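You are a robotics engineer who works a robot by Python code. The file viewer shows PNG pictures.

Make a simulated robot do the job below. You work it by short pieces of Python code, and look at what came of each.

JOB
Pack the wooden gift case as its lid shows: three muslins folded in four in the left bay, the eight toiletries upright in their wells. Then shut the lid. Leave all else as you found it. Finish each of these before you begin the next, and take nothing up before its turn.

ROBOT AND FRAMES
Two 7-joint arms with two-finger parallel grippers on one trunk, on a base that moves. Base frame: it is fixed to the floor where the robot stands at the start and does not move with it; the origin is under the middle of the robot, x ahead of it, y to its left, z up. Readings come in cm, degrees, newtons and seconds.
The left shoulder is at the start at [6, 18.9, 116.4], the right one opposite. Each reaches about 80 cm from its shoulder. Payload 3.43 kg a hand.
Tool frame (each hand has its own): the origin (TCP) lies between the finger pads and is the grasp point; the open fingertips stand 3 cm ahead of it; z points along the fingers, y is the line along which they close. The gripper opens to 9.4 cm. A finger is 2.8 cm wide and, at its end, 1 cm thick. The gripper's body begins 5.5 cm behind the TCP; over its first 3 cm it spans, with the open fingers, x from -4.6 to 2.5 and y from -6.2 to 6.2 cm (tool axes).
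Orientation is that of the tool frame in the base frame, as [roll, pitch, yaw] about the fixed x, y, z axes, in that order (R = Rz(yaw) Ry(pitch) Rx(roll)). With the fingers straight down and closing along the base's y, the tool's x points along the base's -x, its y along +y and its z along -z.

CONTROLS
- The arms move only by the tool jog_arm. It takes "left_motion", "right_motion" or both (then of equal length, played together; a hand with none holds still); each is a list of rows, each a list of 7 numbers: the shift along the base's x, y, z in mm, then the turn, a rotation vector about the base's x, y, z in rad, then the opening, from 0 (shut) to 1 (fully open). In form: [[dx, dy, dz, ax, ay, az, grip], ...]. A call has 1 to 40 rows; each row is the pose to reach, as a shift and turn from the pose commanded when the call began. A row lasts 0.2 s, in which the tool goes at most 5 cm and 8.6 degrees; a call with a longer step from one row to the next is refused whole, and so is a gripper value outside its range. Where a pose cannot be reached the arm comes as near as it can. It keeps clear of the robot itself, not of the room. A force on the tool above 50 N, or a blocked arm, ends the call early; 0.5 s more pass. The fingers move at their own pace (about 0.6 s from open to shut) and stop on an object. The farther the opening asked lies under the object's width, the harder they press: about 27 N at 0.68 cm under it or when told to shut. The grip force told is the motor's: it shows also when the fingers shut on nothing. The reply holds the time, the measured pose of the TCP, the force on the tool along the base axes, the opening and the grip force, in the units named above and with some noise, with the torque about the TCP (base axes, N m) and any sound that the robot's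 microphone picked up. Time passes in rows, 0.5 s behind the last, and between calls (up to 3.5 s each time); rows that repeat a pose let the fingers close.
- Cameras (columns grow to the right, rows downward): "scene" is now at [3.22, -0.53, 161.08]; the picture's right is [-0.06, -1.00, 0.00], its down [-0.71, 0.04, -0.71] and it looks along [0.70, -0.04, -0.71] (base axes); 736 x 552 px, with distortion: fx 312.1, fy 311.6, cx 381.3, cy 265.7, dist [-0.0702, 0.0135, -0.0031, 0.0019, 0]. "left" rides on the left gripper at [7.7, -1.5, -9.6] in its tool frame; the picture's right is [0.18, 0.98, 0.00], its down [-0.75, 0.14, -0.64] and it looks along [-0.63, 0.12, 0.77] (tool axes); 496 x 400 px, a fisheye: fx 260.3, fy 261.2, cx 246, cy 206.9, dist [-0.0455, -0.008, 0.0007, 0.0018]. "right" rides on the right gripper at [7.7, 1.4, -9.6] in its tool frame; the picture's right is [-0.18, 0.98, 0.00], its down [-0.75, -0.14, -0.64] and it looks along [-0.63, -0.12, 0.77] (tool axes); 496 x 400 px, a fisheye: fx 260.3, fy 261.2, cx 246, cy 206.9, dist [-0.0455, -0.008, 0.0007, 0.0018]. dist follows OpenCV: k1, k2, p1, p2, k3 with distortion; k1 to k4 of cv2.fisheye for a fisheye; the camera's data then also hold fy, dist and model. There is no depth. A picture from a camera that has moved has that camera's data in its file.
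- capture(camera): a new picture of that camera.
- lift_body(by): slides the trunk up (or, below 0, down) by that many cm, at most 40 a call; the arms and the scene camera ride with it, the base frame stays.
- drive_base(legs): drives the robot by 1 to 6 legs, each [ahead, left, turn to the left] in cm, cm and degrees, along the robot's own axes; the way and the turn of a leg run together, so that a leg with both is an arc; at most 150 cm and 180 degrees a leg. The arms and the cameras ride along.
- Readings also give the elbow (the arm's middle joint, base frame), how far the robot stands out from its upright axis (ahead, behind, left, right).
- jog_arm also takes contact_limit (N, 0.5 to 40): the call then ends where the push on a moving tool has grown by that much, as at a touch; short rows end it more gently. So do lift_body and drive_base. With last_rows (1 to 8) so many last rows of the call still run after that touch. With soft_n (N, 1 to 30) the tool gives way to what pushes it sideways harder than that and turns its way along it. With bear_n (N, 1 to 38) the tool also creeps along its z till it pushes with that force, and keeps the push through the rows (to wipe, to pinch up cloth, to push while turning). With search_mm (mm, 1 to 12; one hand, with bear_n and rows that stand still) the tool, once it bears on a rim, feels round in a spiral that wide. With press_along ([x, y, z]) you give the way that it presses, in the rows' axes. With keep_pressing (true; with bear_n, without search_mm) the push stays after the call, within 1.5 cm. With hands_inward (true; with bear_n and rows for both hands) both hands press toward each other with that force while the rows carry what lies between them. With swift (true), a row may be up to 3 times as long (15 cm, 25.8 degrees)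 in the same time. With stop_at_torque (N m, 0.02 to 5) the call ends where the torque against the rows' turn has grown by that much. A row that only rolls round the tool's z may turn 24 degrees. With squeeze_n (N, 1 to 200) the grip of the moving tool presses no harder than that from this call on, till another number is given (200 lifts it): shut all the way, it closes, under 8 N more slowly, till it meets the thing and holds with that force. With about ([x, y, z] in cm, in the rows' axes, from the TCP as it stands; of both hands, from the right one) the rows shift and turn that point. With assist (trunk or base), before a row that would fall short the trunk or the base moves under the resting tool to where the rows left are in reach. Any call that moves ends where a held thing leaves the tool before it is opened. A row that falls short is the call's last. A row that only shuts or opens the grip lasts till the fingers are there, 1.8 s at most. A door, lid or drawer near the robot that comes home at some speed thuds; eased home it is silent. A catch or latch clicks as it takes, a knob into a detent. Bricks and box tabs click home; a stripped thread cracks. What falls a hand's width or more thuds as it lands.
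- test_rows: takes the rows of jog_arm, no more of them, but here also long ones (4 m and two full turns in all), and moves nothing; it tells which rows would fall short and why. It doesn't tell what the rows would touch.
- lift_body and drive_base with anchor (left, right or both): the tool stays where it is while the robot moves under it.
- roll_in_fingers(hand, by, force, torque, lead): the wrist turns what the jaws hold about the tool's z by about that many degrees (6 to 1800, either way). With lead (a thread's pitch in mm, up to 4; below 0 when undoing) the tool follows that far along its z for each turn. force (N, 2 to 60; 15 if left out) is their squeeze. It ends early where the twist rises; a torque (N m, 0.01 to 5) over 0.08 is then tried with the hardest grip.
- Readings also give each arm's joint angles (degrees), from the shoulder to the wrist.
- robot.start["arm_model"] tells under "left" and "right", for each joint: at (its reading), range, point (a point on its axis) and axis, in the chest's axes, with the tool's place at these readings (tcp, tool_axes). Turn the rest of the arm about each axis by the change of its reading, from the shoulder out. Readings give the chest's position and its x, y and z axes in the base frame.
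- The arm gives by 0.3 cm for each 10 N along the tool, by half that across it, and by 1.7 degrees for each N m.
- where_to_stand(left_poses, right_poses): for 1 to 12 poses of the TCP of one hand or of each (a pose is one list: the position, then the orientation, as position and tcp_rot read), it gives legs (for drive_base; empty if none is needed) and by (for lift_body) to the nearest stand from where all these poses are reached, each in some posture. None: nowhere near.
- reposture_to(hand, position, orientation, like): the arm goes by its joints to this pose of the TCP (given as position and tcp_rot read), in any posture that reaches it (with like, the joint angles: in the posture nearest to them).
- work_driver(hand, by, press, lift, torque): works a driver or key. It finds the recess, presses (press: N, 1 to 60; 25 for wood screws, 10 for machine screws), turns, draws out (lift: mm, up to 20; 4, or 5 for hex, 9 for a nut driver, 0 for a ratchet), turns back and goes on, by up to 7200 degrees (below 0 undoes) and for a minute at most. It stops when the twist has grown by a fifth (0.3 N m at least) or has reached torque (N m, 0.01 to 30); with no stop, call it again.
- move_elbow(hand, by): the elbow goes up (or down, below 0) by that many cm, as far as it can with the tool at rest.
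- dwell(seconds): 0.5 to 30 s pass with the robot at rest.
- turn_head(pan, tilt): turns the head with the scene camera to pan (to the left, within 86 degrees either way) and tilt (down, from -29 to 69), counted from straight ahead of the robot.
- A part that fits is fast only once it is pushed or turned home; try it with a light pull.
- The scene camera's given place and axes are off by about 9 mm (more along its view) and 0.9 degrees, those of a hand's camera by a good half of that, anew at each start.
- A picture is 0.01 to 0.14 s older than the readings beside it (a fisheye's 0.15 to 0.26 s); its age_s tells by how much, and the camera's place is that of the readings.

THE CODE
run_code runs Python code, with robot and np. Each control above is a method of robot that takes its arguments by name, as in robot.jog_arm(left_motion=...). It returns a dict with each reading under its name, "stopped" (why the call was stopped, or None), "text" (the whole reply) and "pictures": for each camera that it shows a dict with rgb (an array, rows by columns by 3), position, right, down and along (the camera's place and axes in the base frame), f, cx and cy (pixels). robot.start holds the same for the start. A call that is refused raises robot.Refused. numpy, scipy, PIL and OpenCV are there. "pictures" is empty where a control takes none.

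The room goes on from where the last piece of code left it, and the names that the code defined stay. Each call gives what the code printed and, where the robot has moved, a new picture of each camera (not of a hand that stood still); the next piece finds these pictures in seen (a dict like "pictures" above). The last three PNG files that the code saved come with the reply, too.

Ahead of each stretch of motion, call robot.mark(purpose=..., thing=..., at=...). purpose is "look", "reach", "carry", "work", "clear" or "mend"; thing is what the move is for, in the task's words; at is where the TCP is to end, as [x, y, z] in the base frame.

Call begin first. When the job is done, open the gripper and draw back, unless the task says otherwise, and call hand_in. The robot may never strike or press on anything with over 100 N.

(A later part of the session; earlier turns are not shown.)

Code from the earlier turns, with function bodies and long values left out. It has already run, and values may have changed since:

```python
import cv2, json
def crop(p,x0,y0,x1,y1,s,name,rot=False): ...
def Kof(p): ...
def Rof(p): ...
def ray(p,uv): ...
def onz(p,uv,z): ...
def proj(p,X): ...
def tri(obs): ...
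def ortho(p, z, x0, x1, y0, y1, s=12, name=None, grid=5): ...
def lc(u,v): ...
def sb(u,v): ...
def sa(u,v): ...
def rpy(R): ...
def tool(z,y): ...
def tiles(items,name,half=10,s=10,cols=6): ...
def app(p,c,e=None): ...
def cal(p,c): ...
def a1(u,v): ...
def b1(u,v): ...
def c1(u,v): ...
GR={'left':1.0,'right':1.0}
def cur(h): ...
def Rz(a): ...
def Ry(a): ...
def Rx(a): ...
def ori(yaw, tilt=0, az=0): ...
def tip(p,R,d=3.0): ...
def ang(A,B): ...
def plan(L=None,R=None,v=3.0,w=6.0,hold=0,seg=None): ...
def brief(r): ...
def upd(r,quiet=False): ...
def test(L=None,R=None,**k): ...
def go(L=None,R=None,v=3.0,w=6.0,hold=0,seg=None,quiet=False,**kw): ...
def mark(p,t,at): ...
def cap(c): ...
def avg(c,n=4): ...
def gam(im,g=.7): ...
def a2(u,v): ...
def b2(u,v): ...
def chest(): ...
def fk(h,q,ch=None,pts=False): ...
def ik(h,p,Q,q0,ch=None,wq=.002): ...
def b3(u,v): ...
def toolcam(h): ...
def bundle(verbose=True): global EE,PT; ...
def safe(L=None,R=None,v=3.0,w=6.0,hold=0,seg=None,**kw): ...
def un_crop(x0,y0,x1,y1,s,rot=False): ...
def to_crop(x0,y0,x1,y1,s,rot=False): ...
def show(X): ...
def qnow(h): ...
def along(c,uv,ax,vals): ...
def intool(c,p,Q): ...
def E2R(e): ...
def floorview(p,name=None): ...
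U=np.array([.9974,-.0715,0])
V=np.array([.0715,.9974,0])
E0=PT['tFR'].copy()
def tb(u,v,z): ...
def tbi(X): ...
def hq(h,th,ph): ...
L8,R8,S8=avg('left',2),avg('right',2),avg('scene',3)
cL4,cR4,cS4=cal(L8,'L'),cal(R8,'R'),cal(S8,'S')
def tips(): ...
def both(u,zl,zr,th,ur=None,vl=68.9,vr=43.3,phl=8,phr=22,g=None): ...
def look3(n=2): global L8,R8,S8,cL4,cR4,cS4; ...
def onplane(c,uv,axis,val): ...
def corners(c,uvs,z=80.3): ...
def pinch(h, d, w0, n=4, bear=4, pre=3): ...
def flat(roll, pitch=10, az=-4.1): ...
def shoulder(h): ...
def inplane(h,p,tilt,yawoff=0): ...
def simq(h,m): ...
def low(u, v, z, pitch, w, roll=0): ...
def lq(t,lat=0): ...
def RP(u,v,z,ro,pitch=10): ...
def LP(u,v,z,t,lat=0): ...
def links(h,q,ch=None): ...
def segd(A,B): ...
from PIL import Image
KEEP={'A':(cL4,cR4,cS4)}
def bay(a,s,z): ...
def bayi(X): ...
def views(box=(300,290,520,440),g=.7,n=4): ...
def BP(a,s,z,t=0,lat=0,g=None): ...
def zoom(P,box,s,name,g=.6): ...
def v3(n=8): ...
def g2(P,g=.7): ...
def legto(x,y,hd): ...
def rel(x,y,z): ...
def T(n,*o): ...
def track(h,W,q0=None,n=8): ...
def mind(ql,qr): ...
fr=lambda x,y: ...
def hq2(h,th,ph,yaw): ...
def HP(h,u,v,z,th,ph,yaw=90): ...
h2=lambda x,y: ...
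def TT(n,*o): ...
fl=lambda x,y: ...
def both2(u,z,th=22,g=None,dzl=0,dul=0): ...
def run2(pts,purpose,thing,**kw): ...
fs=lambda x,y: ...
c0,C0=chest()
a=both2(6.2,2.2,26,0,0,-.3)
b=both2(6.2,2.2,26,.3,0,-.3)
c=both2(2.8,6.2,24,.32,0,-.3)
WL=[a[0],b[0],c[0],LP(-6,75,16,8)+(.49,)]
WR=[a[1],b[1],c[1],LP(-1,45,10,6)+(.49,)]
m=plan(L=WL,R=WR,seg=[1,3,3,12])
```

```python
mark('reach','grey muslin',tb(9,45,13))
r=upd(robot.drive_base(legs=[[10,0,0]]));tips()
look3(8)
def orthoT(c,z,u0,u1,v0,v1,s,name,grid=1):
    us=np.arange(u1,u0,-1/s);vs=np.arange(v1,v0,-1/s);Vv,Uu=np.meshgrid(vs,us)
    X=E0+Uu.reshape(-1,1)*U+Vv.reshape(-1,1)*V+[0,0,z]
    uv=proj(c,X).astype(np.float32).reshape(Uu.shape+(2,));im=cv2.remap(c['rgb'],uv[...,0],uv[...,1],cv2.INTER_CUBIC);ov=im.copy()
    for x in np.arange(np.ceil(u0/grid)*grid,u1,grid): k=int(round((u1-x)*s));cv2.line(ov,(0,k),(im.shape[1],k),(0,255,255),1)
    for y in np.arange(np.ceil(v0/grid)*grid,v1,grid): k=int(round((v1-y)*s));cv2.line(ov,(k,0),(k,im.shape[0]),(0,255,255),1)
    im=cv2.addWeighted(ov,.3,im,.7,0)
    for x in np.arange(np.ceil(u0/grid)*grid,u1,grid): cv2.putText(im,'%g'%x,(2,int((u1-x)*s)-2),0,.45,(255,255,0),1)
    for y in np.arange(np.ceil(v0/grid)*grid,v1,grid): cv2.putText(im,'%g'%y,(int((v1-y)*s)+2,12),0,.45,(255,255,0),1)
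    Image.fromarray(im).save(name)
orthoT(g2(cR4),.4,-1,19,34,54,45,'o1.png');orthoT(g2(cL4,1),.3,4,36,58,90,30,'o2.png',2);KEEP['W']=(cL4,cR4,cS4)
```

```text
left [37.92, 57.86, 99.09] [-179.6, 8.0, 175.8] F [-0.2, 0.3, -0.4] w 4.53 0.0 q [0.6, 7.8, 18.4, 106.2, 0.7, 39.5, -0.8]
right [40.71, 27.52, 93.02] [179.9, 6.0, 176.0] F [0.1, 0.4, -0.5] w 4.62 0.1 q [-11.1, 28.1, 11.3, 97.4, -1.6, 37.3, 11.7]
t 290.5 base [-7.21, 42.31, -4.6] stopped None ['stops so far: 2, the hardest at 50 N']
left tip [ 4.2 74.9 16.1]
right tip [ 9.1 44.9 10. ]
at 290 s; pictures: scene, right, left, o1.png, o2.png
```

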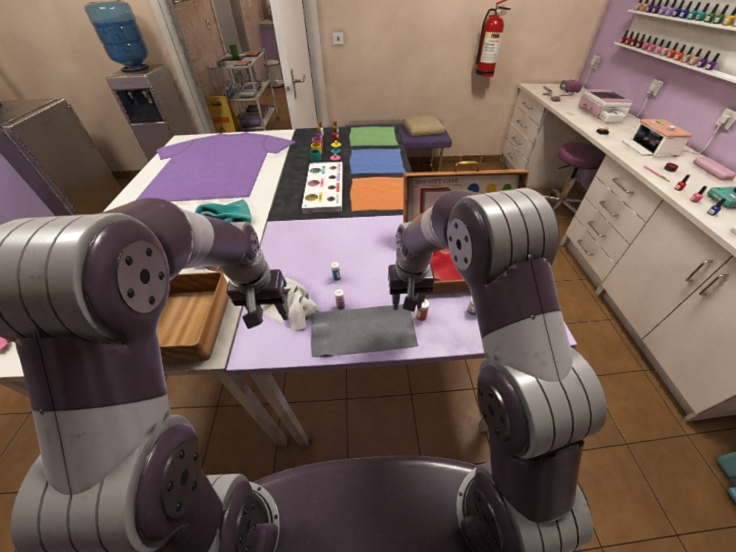

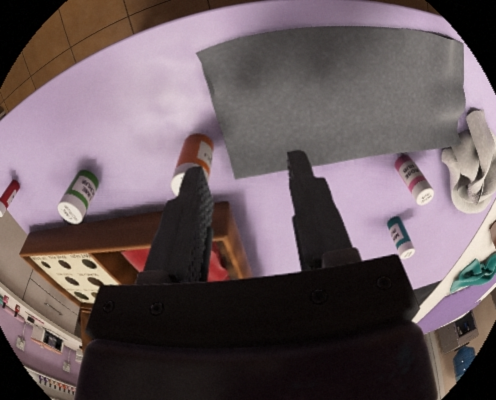

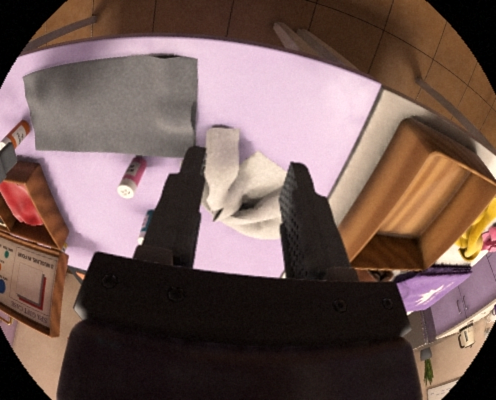

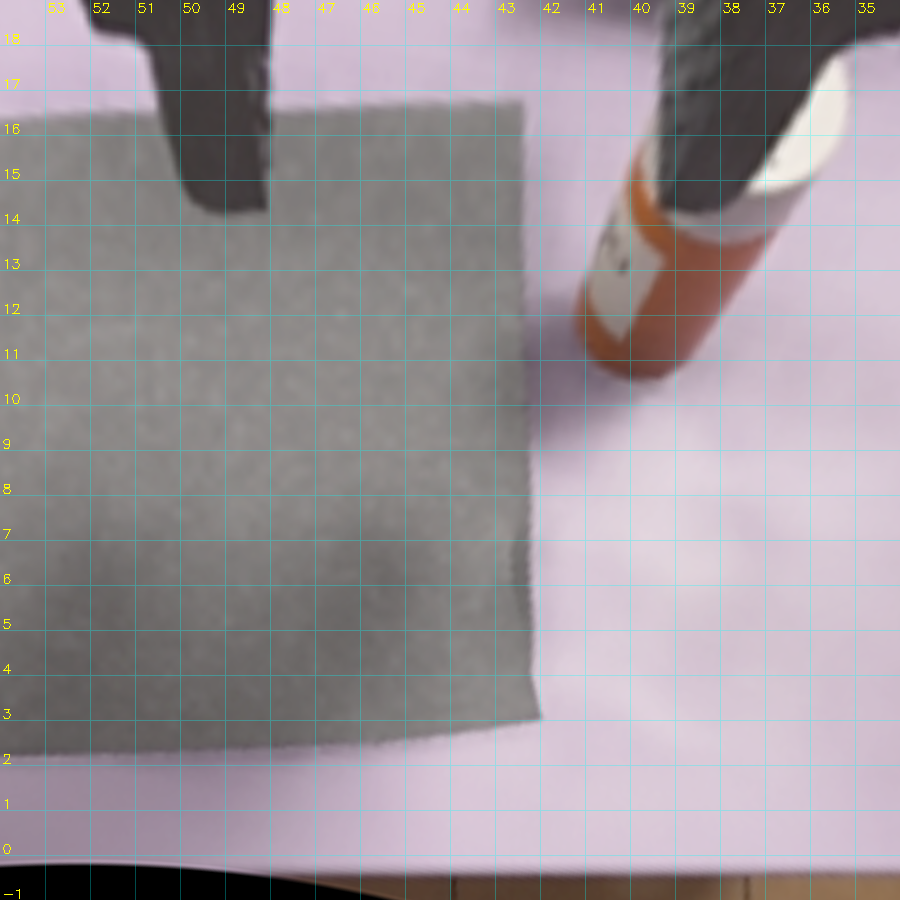

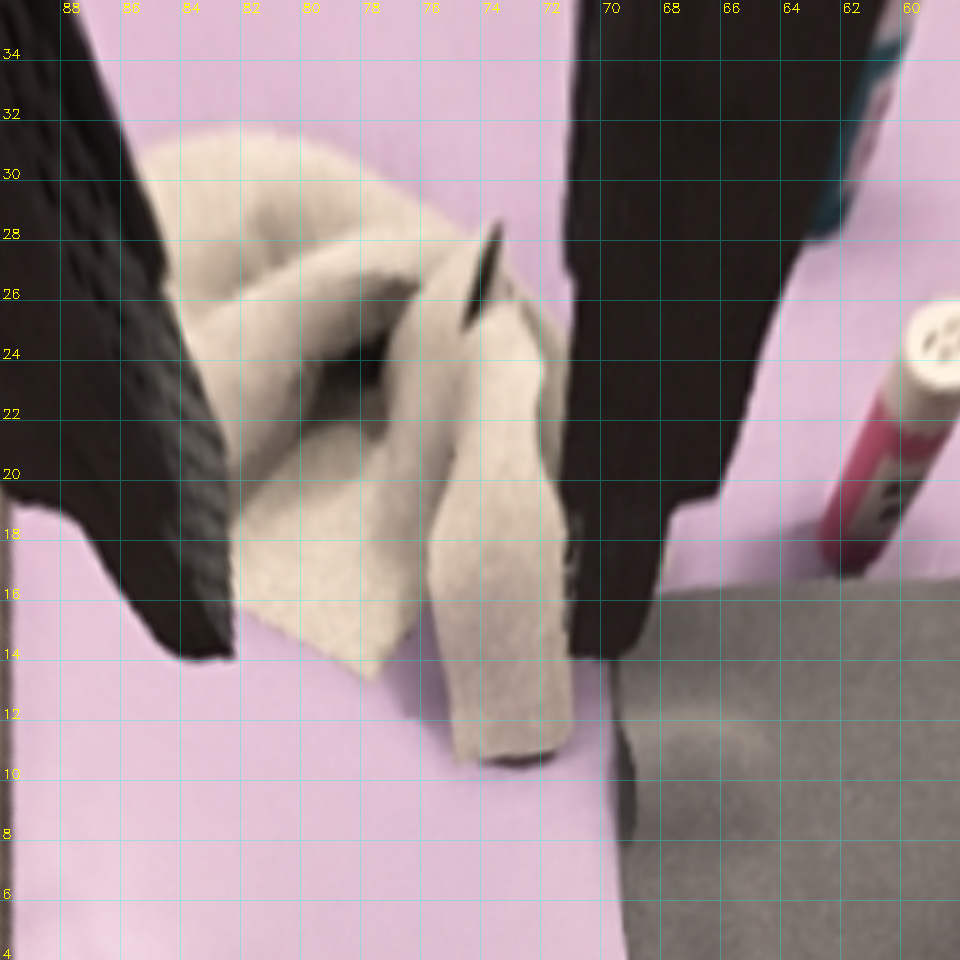

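```python
W=[LP(8.5,45.0,7,0)+(.49,),LP(8.5,45.0,.9,0)+(.49,)]
mark('reach','grey muslin',W[-1][0])
r=safe(R=W,v=[2,1.6],contact_limit=8);tips()
look3(4);orthoT(g2(cR4),.4,2,16,37,53,55,'o1.png')
```

```text
left [38.0, 57.87, 99.02] [-179.6, 7.9, 175.8] F [-0.3, 0.3, -0.3] w 4.53 0.0 q [0.6, 7.9, 18.4, 106.2, 0.7, 39.5, -0.8]
right [40.55, 27.68, 83.88] [-179.9, -0.2, 175.9] F [0.1, 0.4, -0.1] w 4.62 0.0 q [-10.9, 40.4, 14.7, 91.0, -0.1, 33.8, 10.5]
t 294.5 base [-7.21, 42.31, -4.6] stopped None ["right joints allow a turn about the tool's z of: [160.0, -180.0]", 'stops so far: 2, the hardest at 50 N']
left tip [ 4.3 74.9 16. ]
right tip [ 8.6 45.   0.9]
at 295 s; pictures: scene, right, o1.png
```

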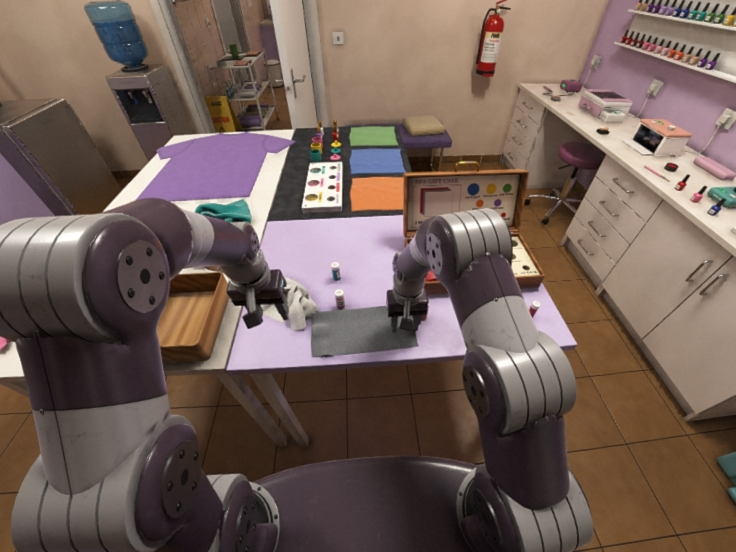

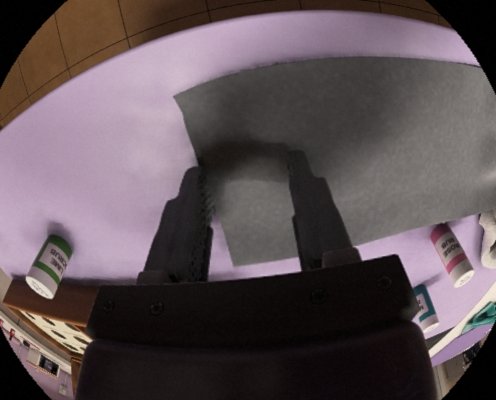

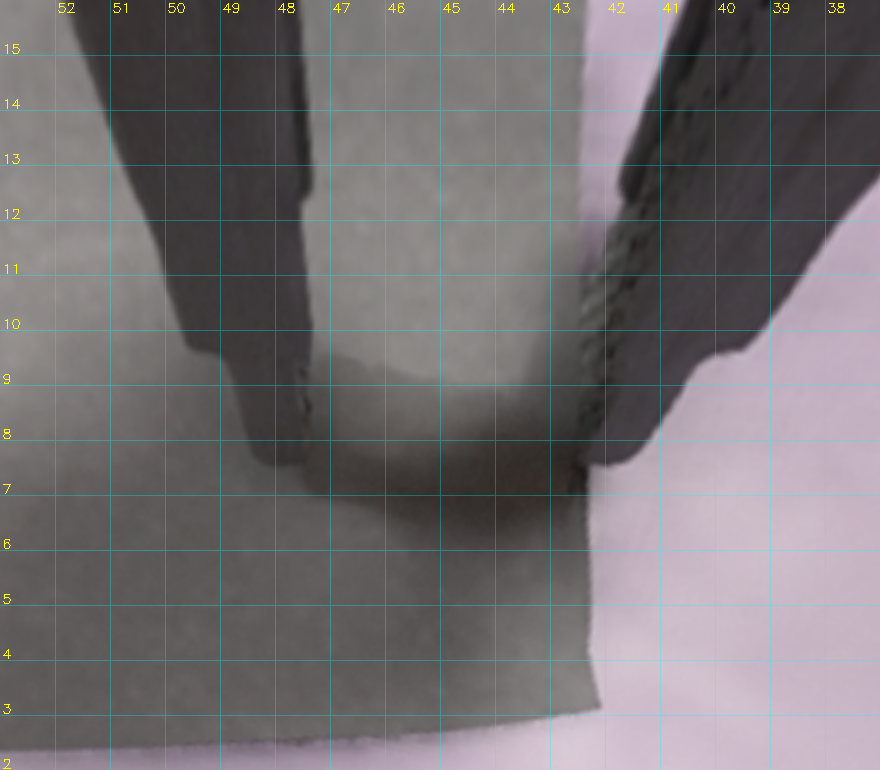

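```python
d=(V*4).round(2).tolist()
rows=[[*d,0,0,0,.49]]*4+[[*d,0,0,0,round(max(.49*(1-i/8),0),3)] for i in range(1,12)]
mark('reach','grey muslin',tb(8.6,45.4,3.3))
r=upd(robot.jog_arm(right_motion=rows,bear_n=8));GR['right']=0.
look3(6);zoom(R8,(130,50,370,290),4,'r.png',.55);zoom(L8,(0,40,160,180),6,'l.png',.6)
```

```text
left [37.95, 57.89, 99.04] [-179.6, 8.0, 175.8] F [-0.1, 0.5, -0.3] w 4.53 0.0 q [0.6, 8.0, 18.4, 106.1, 0.7, 39.5, -0.8]
right [40.63, 28.14, 83.4] [-179.8, -0.2, 175.8] F [-1.5, 1.3, 8.7] w 0.6 3.9 q [-11.4, 41.4, 14.9, 90.1, -0.3, 33.8, 11.3]
t 303.9 base [-7.21, 42.31, -4.6] stopped None ["right joints allow a turn about the tool's z of: [160.0, -180.0]", 'stops so far: 2, the hardest at 50 N']
at 304 s; pictures: scene, right, r.png, l.png
```

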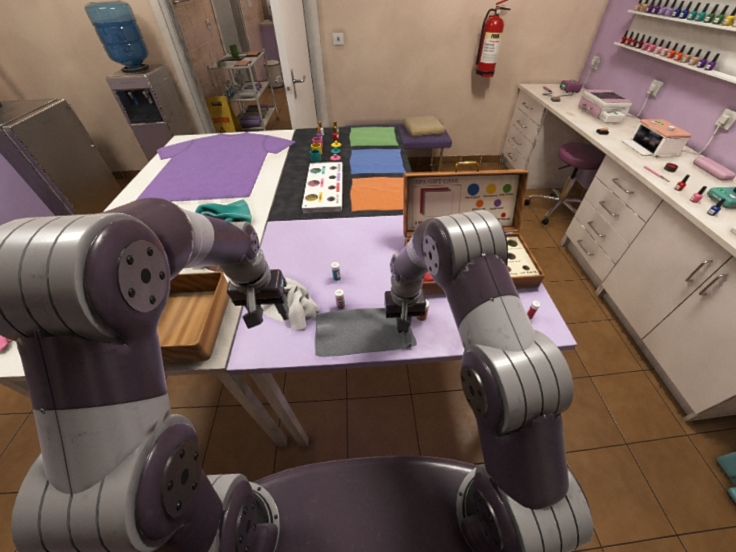

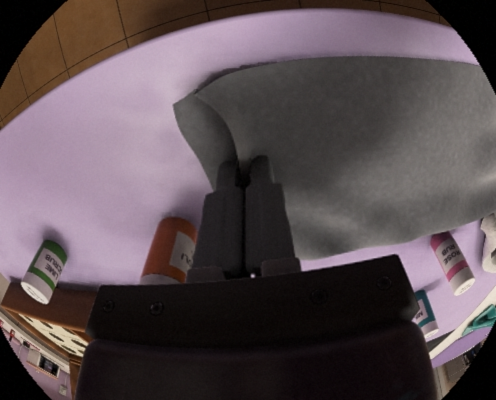

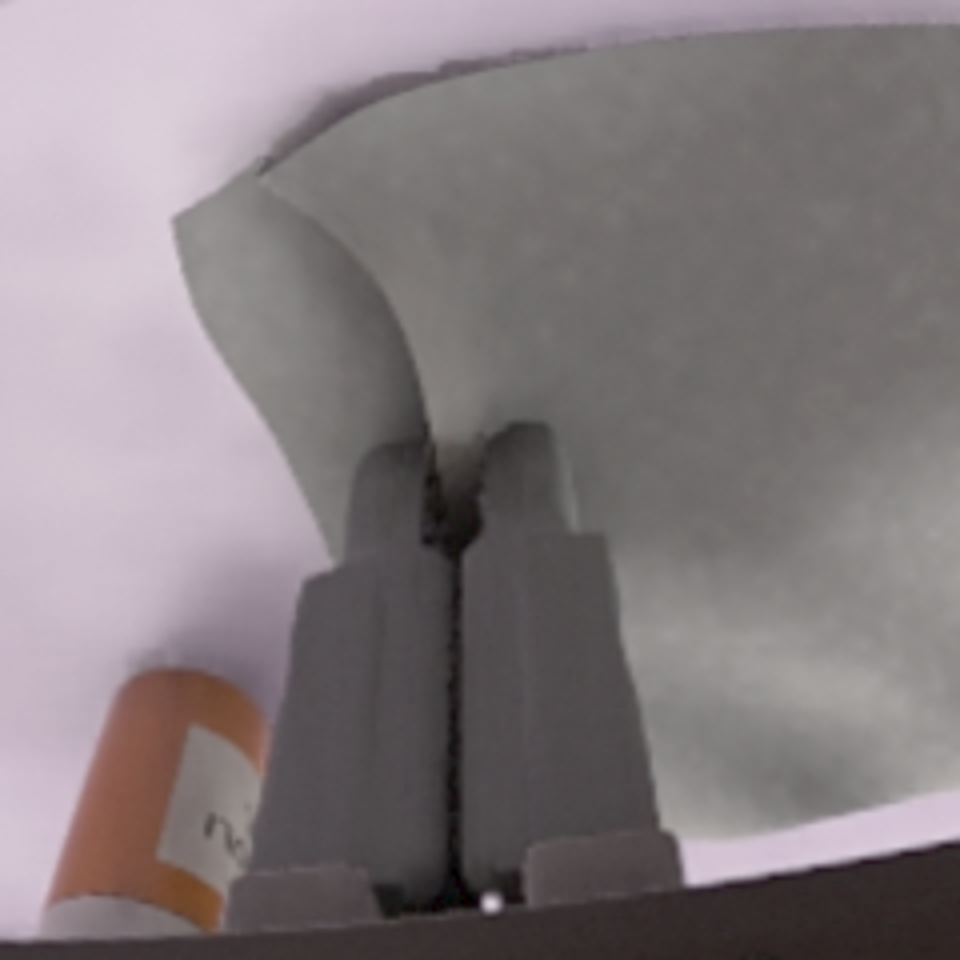

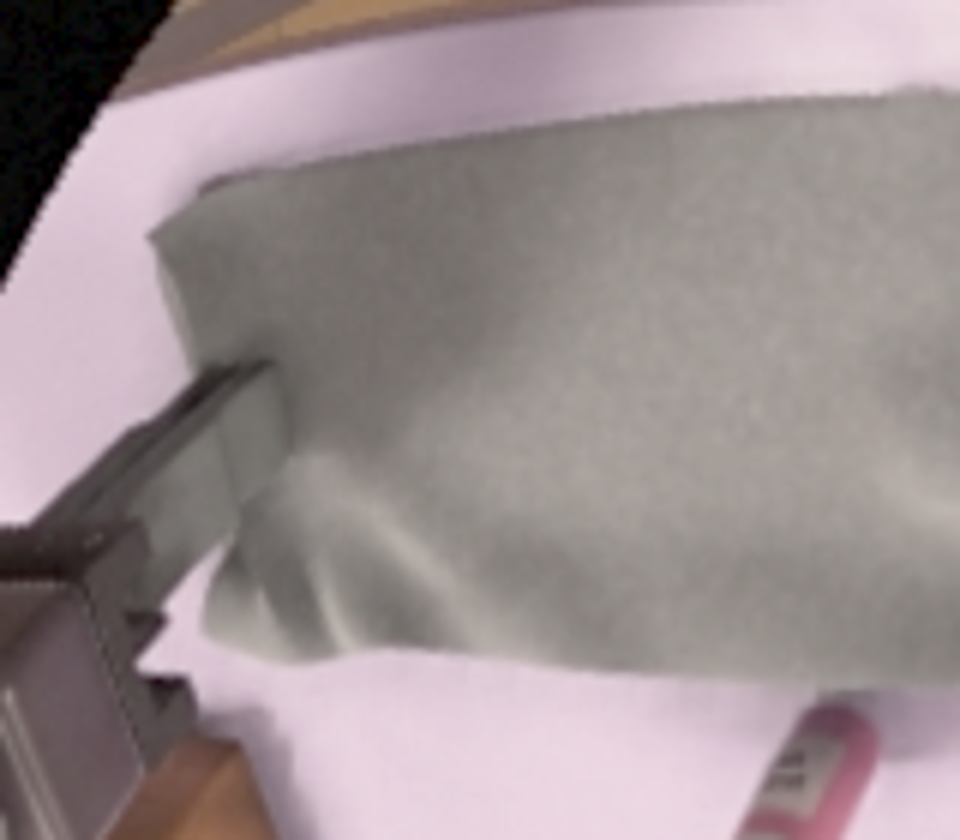

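```python
W=[LP(8.6,45.4,.5,0)+(0,),LP(8.6,47.2,5.5,0)+(0,)]
mark('carry','grey muslin',W[-1][0])
r=safe(R=W,seg=[2,4]);
look3(6);zoom(R8,(130,30,370,290),4,'r.png',.55);zoom(L8,(0,30,200,190),5,'l.png',.6);zoom(S8,(340,280,440,370),10,'s.png',.6)
```

```text
left [38.0, 57.87, 99.03] [-179.6, 7.9, 175.8] F [-0.2, 0.5, -0.3] w 4.53 0.0 q [0.6, 7.9, 18.4, 106.2, 0.7, 39.5, -0.8]
right [40.67, 29.82, 88.22] [179.8, 0.3, 175.9] F [0.2, 0.4, 0.0] w 0.21 27.1 q [-13.5, 35.9, 12.8, 91.6, 0.2, 39.2, 13.0]
t 305.8 base [-7.21, 42.31, -4.6] stopped None ["right joints allow a turn about the tool's z of: [160.0, -180.0]", 'stops so far: 2, the hardest at 50 N']
at 306 s; pictures: scene, right, r.png, l.png, s.png
```

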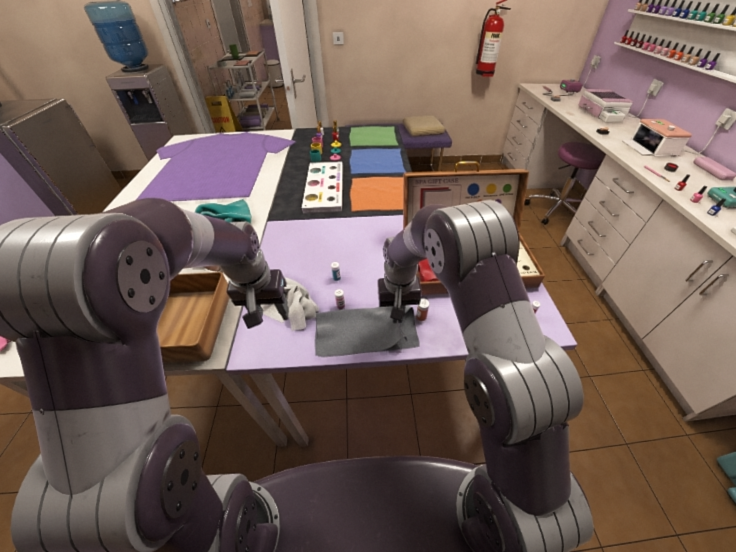

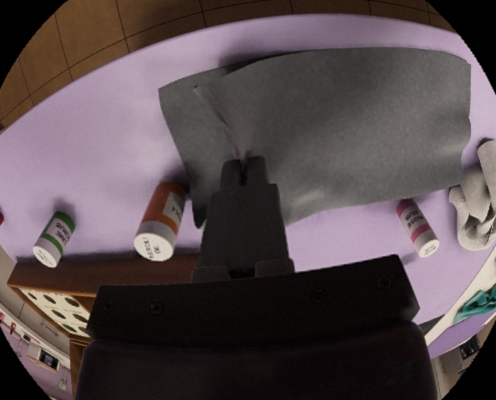

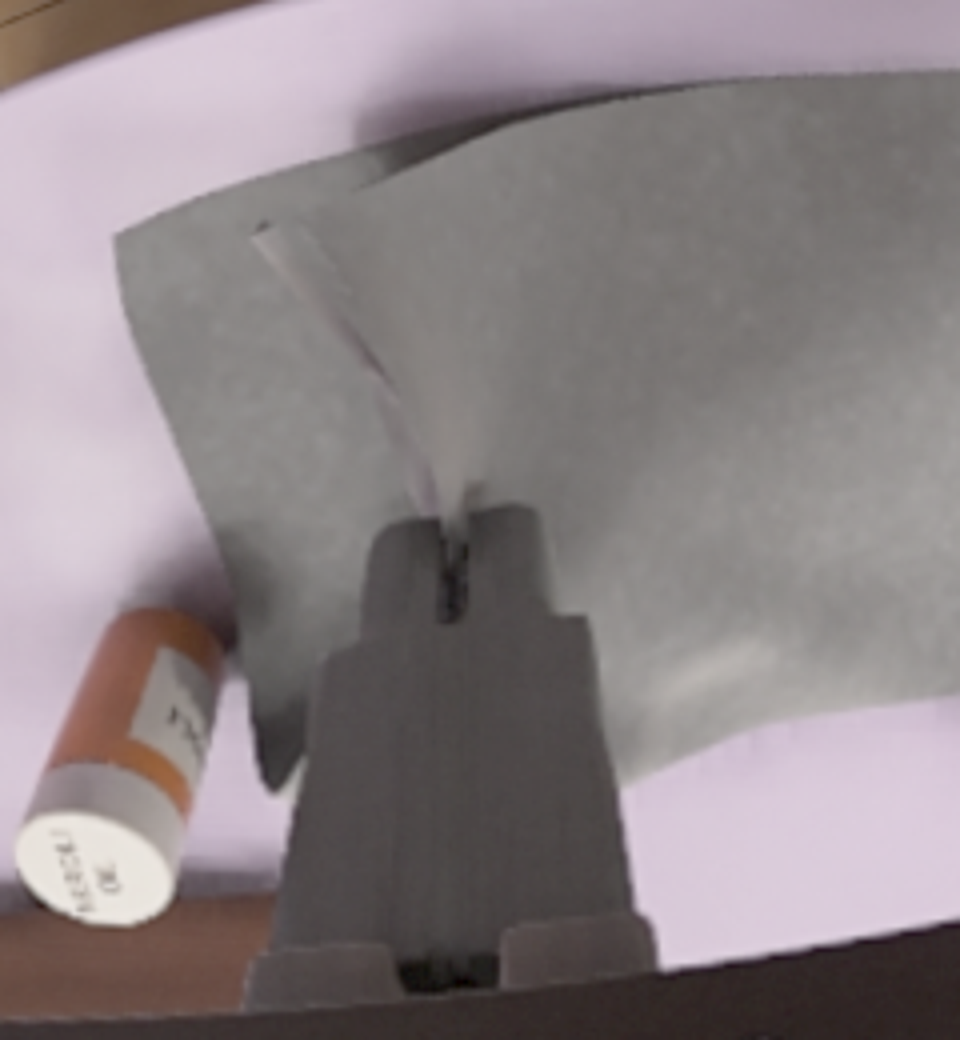

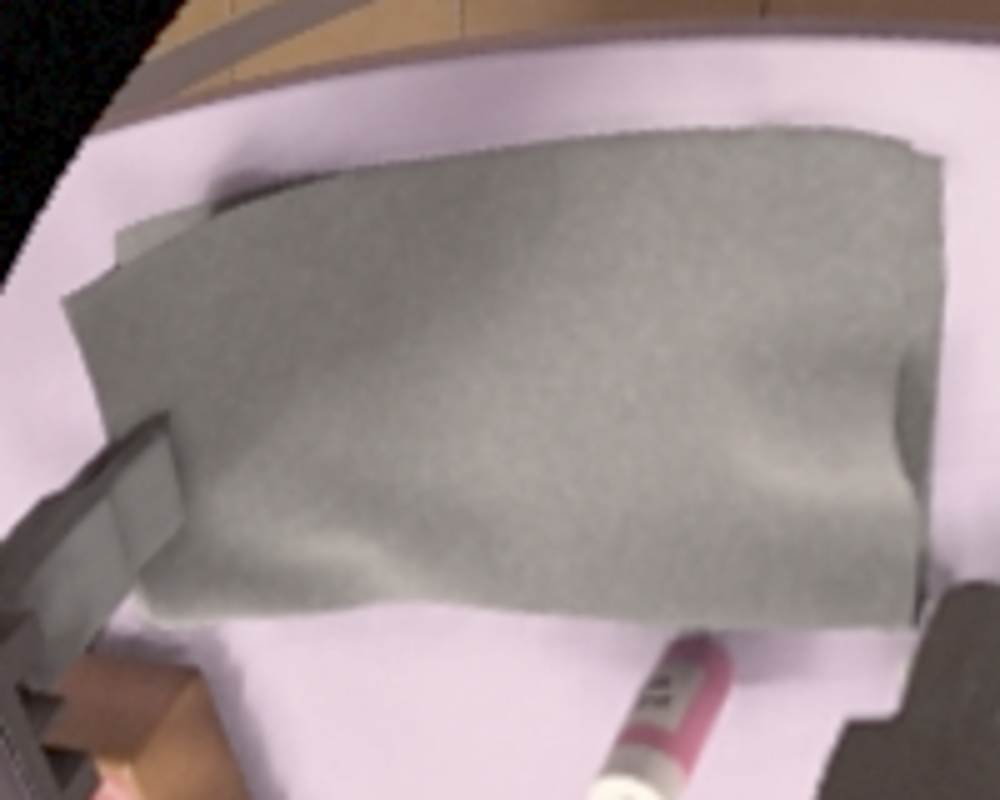

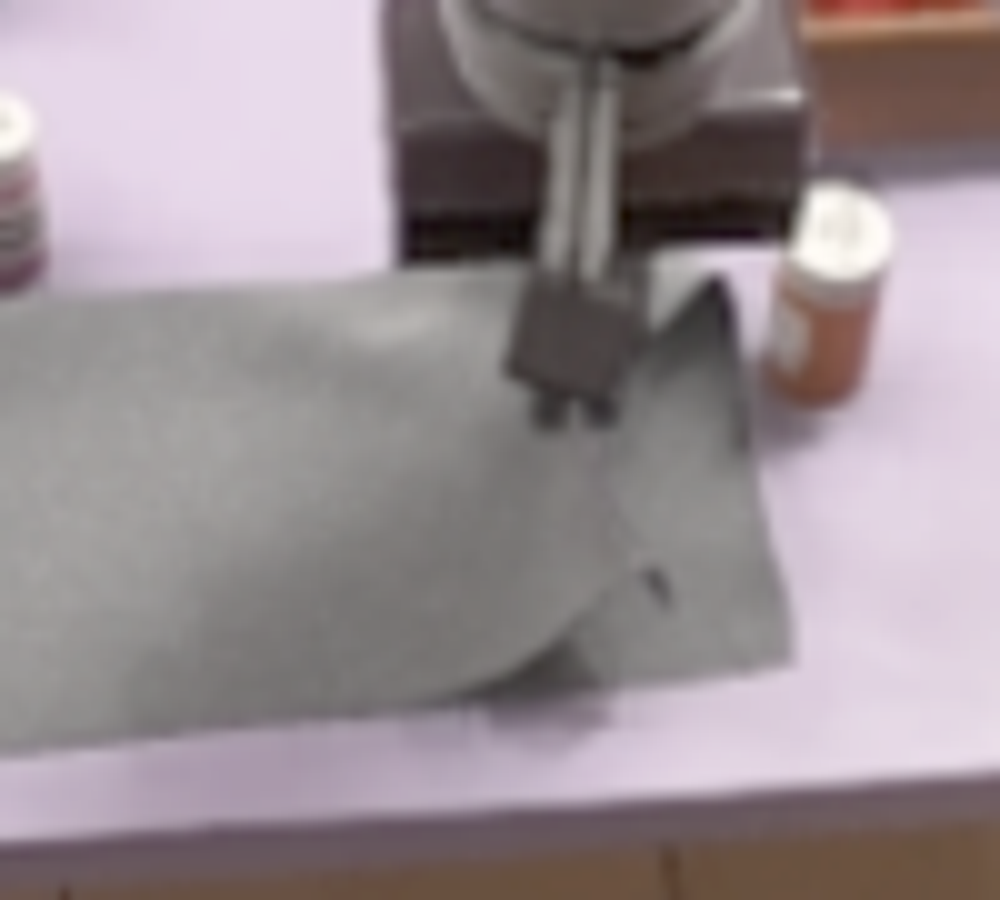

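```python
W=[LP(8.6,45.4,1.0,0)+(0,),LP(8.6,45.0,.9,0)+(.45,),LP(8.8,46,4,0)+(.5,),LP(9.4,54.8,5.5,0)+(.85,)]
mark('mend','grey muslin',W[-1][0])
r=safe(R=W,seg=[4,4,2,4]);
look3(6);orthoT(g2(cR4),.4,-1,19,38,72,32,'o1.png');orthoT(g2(cL4),.4,-1,19,38,72,32,'o2.png')
```

```text
left [37.99, 57.89, 99.02] [-179.6, 7.9, 175.8] F [-0.1, 0.6, -0.4] w 4.53 0.1 q [0.6, 7.9, 18.4, 106.2, 0.7, 39.5, -0.8]
right [42.05, 37.43, 88.48] [-179.9, -0.2, 175.8] F [-0.2, 0.2, -0.8] w 8.04 0.1 q [-22.6, 41.5, 10.4, 82.9, 0.0, 45.3, 22.2]
t 309.3 base [-7.21, 42.31, -4.6] stopped None ["right joints allow a turn about the tool's z of: [150.0, -190.0]", 'stops so far: 2, the hardest at 50 N']
at 309 s; pictures: scene, right, o1.png, o2.png
```

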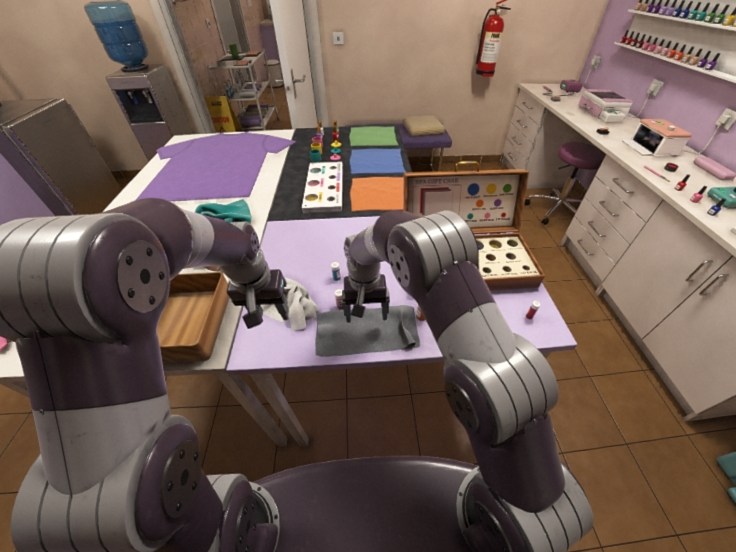

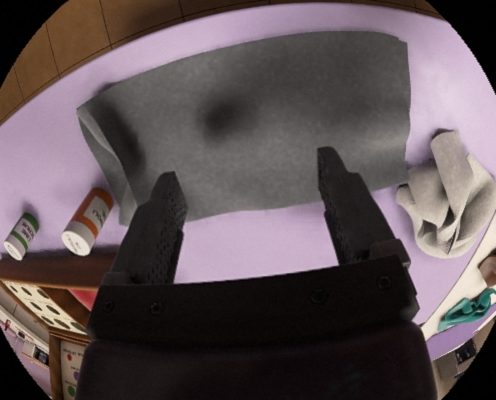

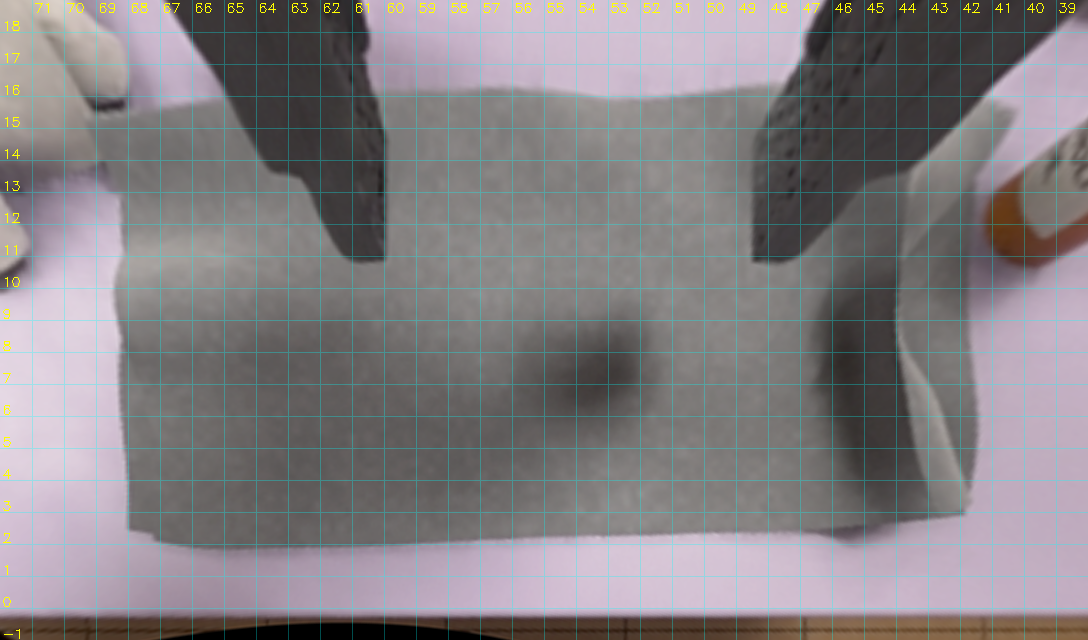

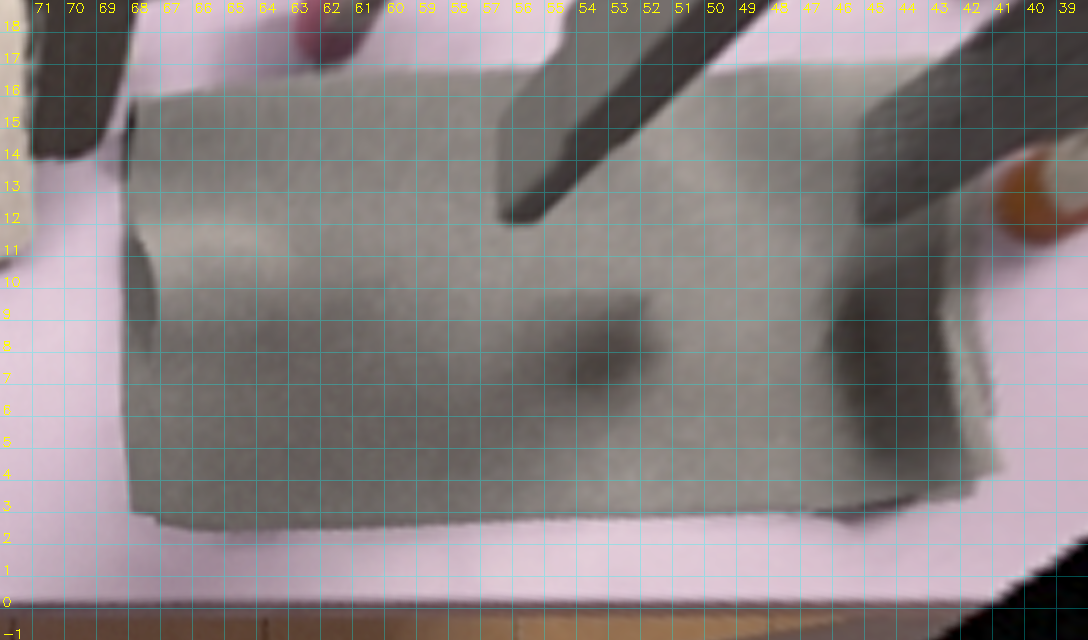

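```python
W=[LP(9.0,55.0,.6,0)+(.85,)]
mark('reach','grey muslin',W[-1][0])
r=safe(R=W,v=1.6,contact_limit=8,quiet=True)
rows=[[0,0,0,0,0,0,.85]]*2+[[0,0,0,0,0,0,round(max(.85*(1-i/6),0),3)] for i in range(1,10)]
r=upd(robot.jog_arm(right_motion=rows,bear_n=9));GR['right']=0.
look3(6);zoom(R8,(60,30,440,290),3,'r.png',.55);zoom(L8,(0,30,220,190),5,'l.png',.6);zoom(S8,(310,280,430,370),8,'s.png',.6)
```

```text
left [37.93, 57.91, 99.07] [-179.6, 8.0, 175.8] F [-0.1, 0.5, -0.5] w 4.53 0.0 q [0.6, 8.0, 18.4, 106.1, 0.7, 39.5, -0.8]
right [41.76, 37.58, 83.39] [179.9, 0.2, 176.0] F [-0.2, 0.3, 9.7] w 1.26 25.2 q [-22.8, 46.0, 13.3, 81.9, 0.0, 38.4, 22.2]
t 315.7 base [-7.21, 42.31, -4.6] stopped None ["right joints allow a turn about the tool's z of: [150.0, -190.0]", 'stops so far: 2, the hardest at 50 N']
at 316 s; pictures: scene, right, r.png, l.png, s.png
```

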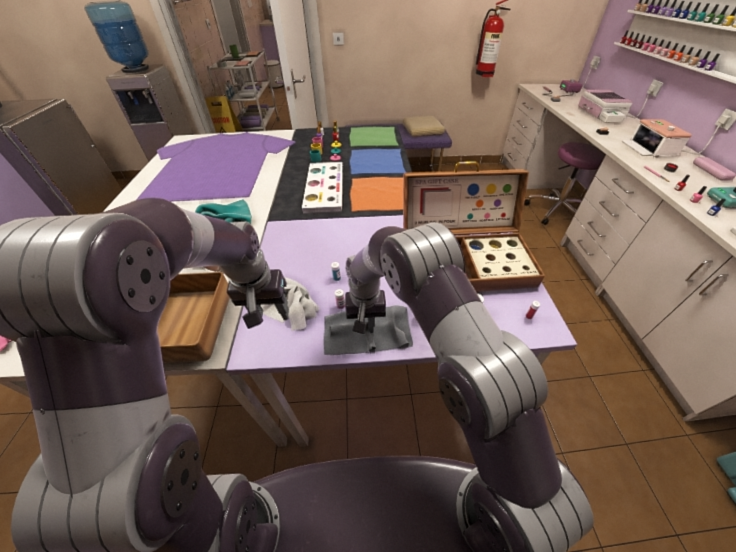

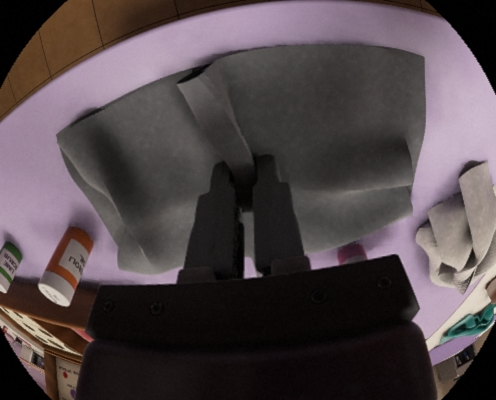

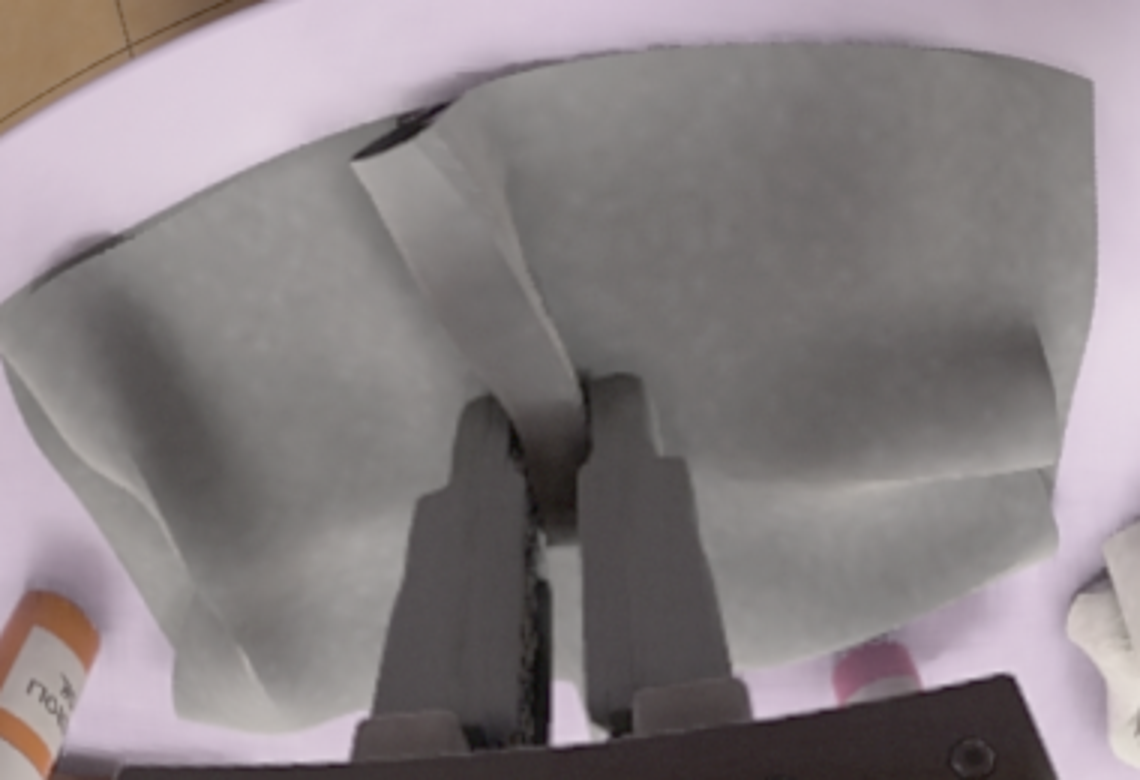

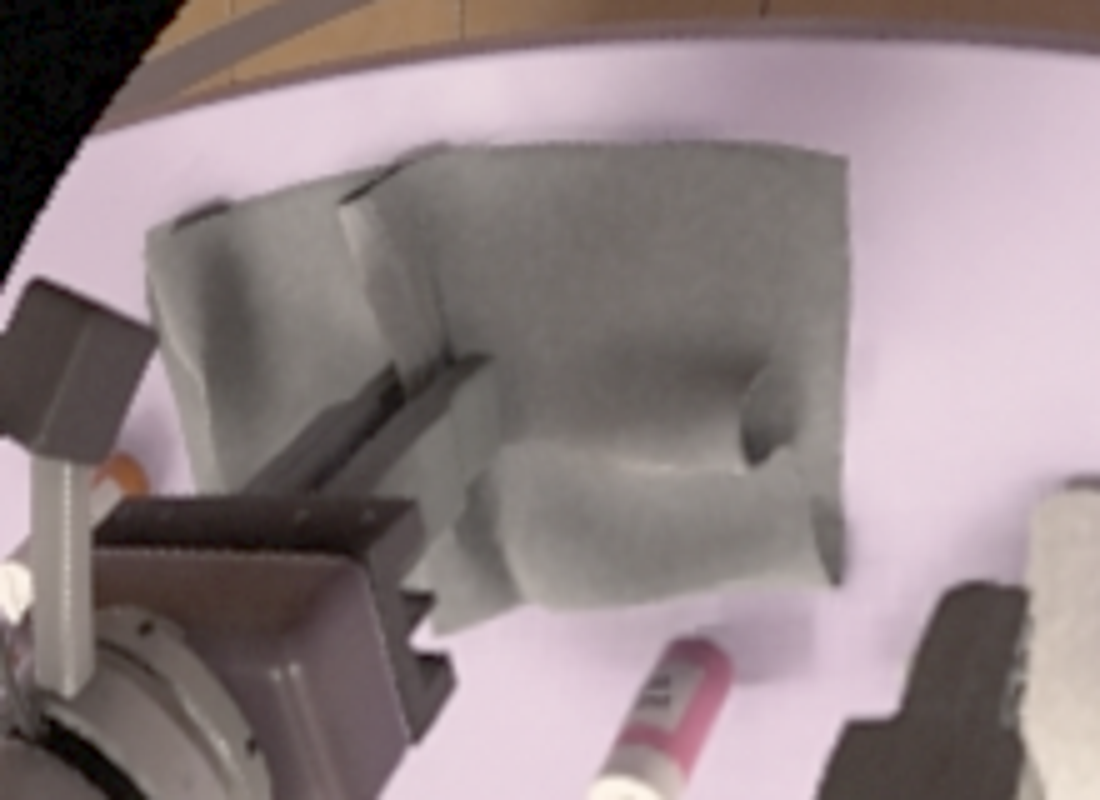

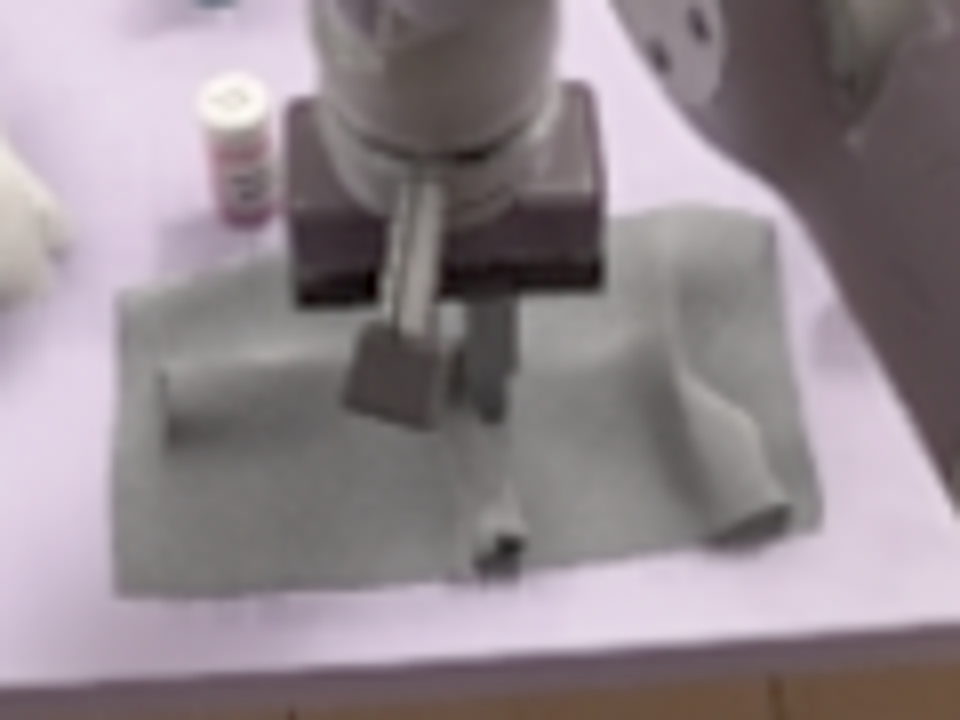

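```python
W=[LP(9.0,55.0,8.5,0)+(0,)]
mark('carry','grey muslin',W[-1][0]+[0,0,10])
r=safe(R=W,v=1.3,quiet=True)
r=upd(robot.lift_body(by=10));tips()
look3(6);zoom(R8,(130,0,370,240),4,'r.png',.55);zoom(L8,(0,60,220,260),5,'l.png',.6);zoom(S8,(310,280,430,390),8,'s.png',.55)
```

```text
left [38.0, 57.89, 108.98] [-179.6, 7.9, 175.8] F [-0.1, 0.4, -0.3] w 4.53 0.0 q [0.6, 7.9, 18.5, 106.3, 0.7, 39.3, -0.7]
right [41.72, 37.61, 101.01] [179.9, -0.2, 176.1] F [0.1, 0.1, -0.5] w 1.23 24.1 q [-22.8, 38.4, 9.9, 83.7, 0.3, 48.0, 22.0]
t 319.4 base [-7.21, 42.31, -4.6] stopped None ['stops so far: 2, the hardest at 50 N']
left tip [ 4.3 74.9 26. ]
right tip [ 9. 55. 18.]
at 320 s; pictures: scene, right, left, r.png, l.png, s.png
```

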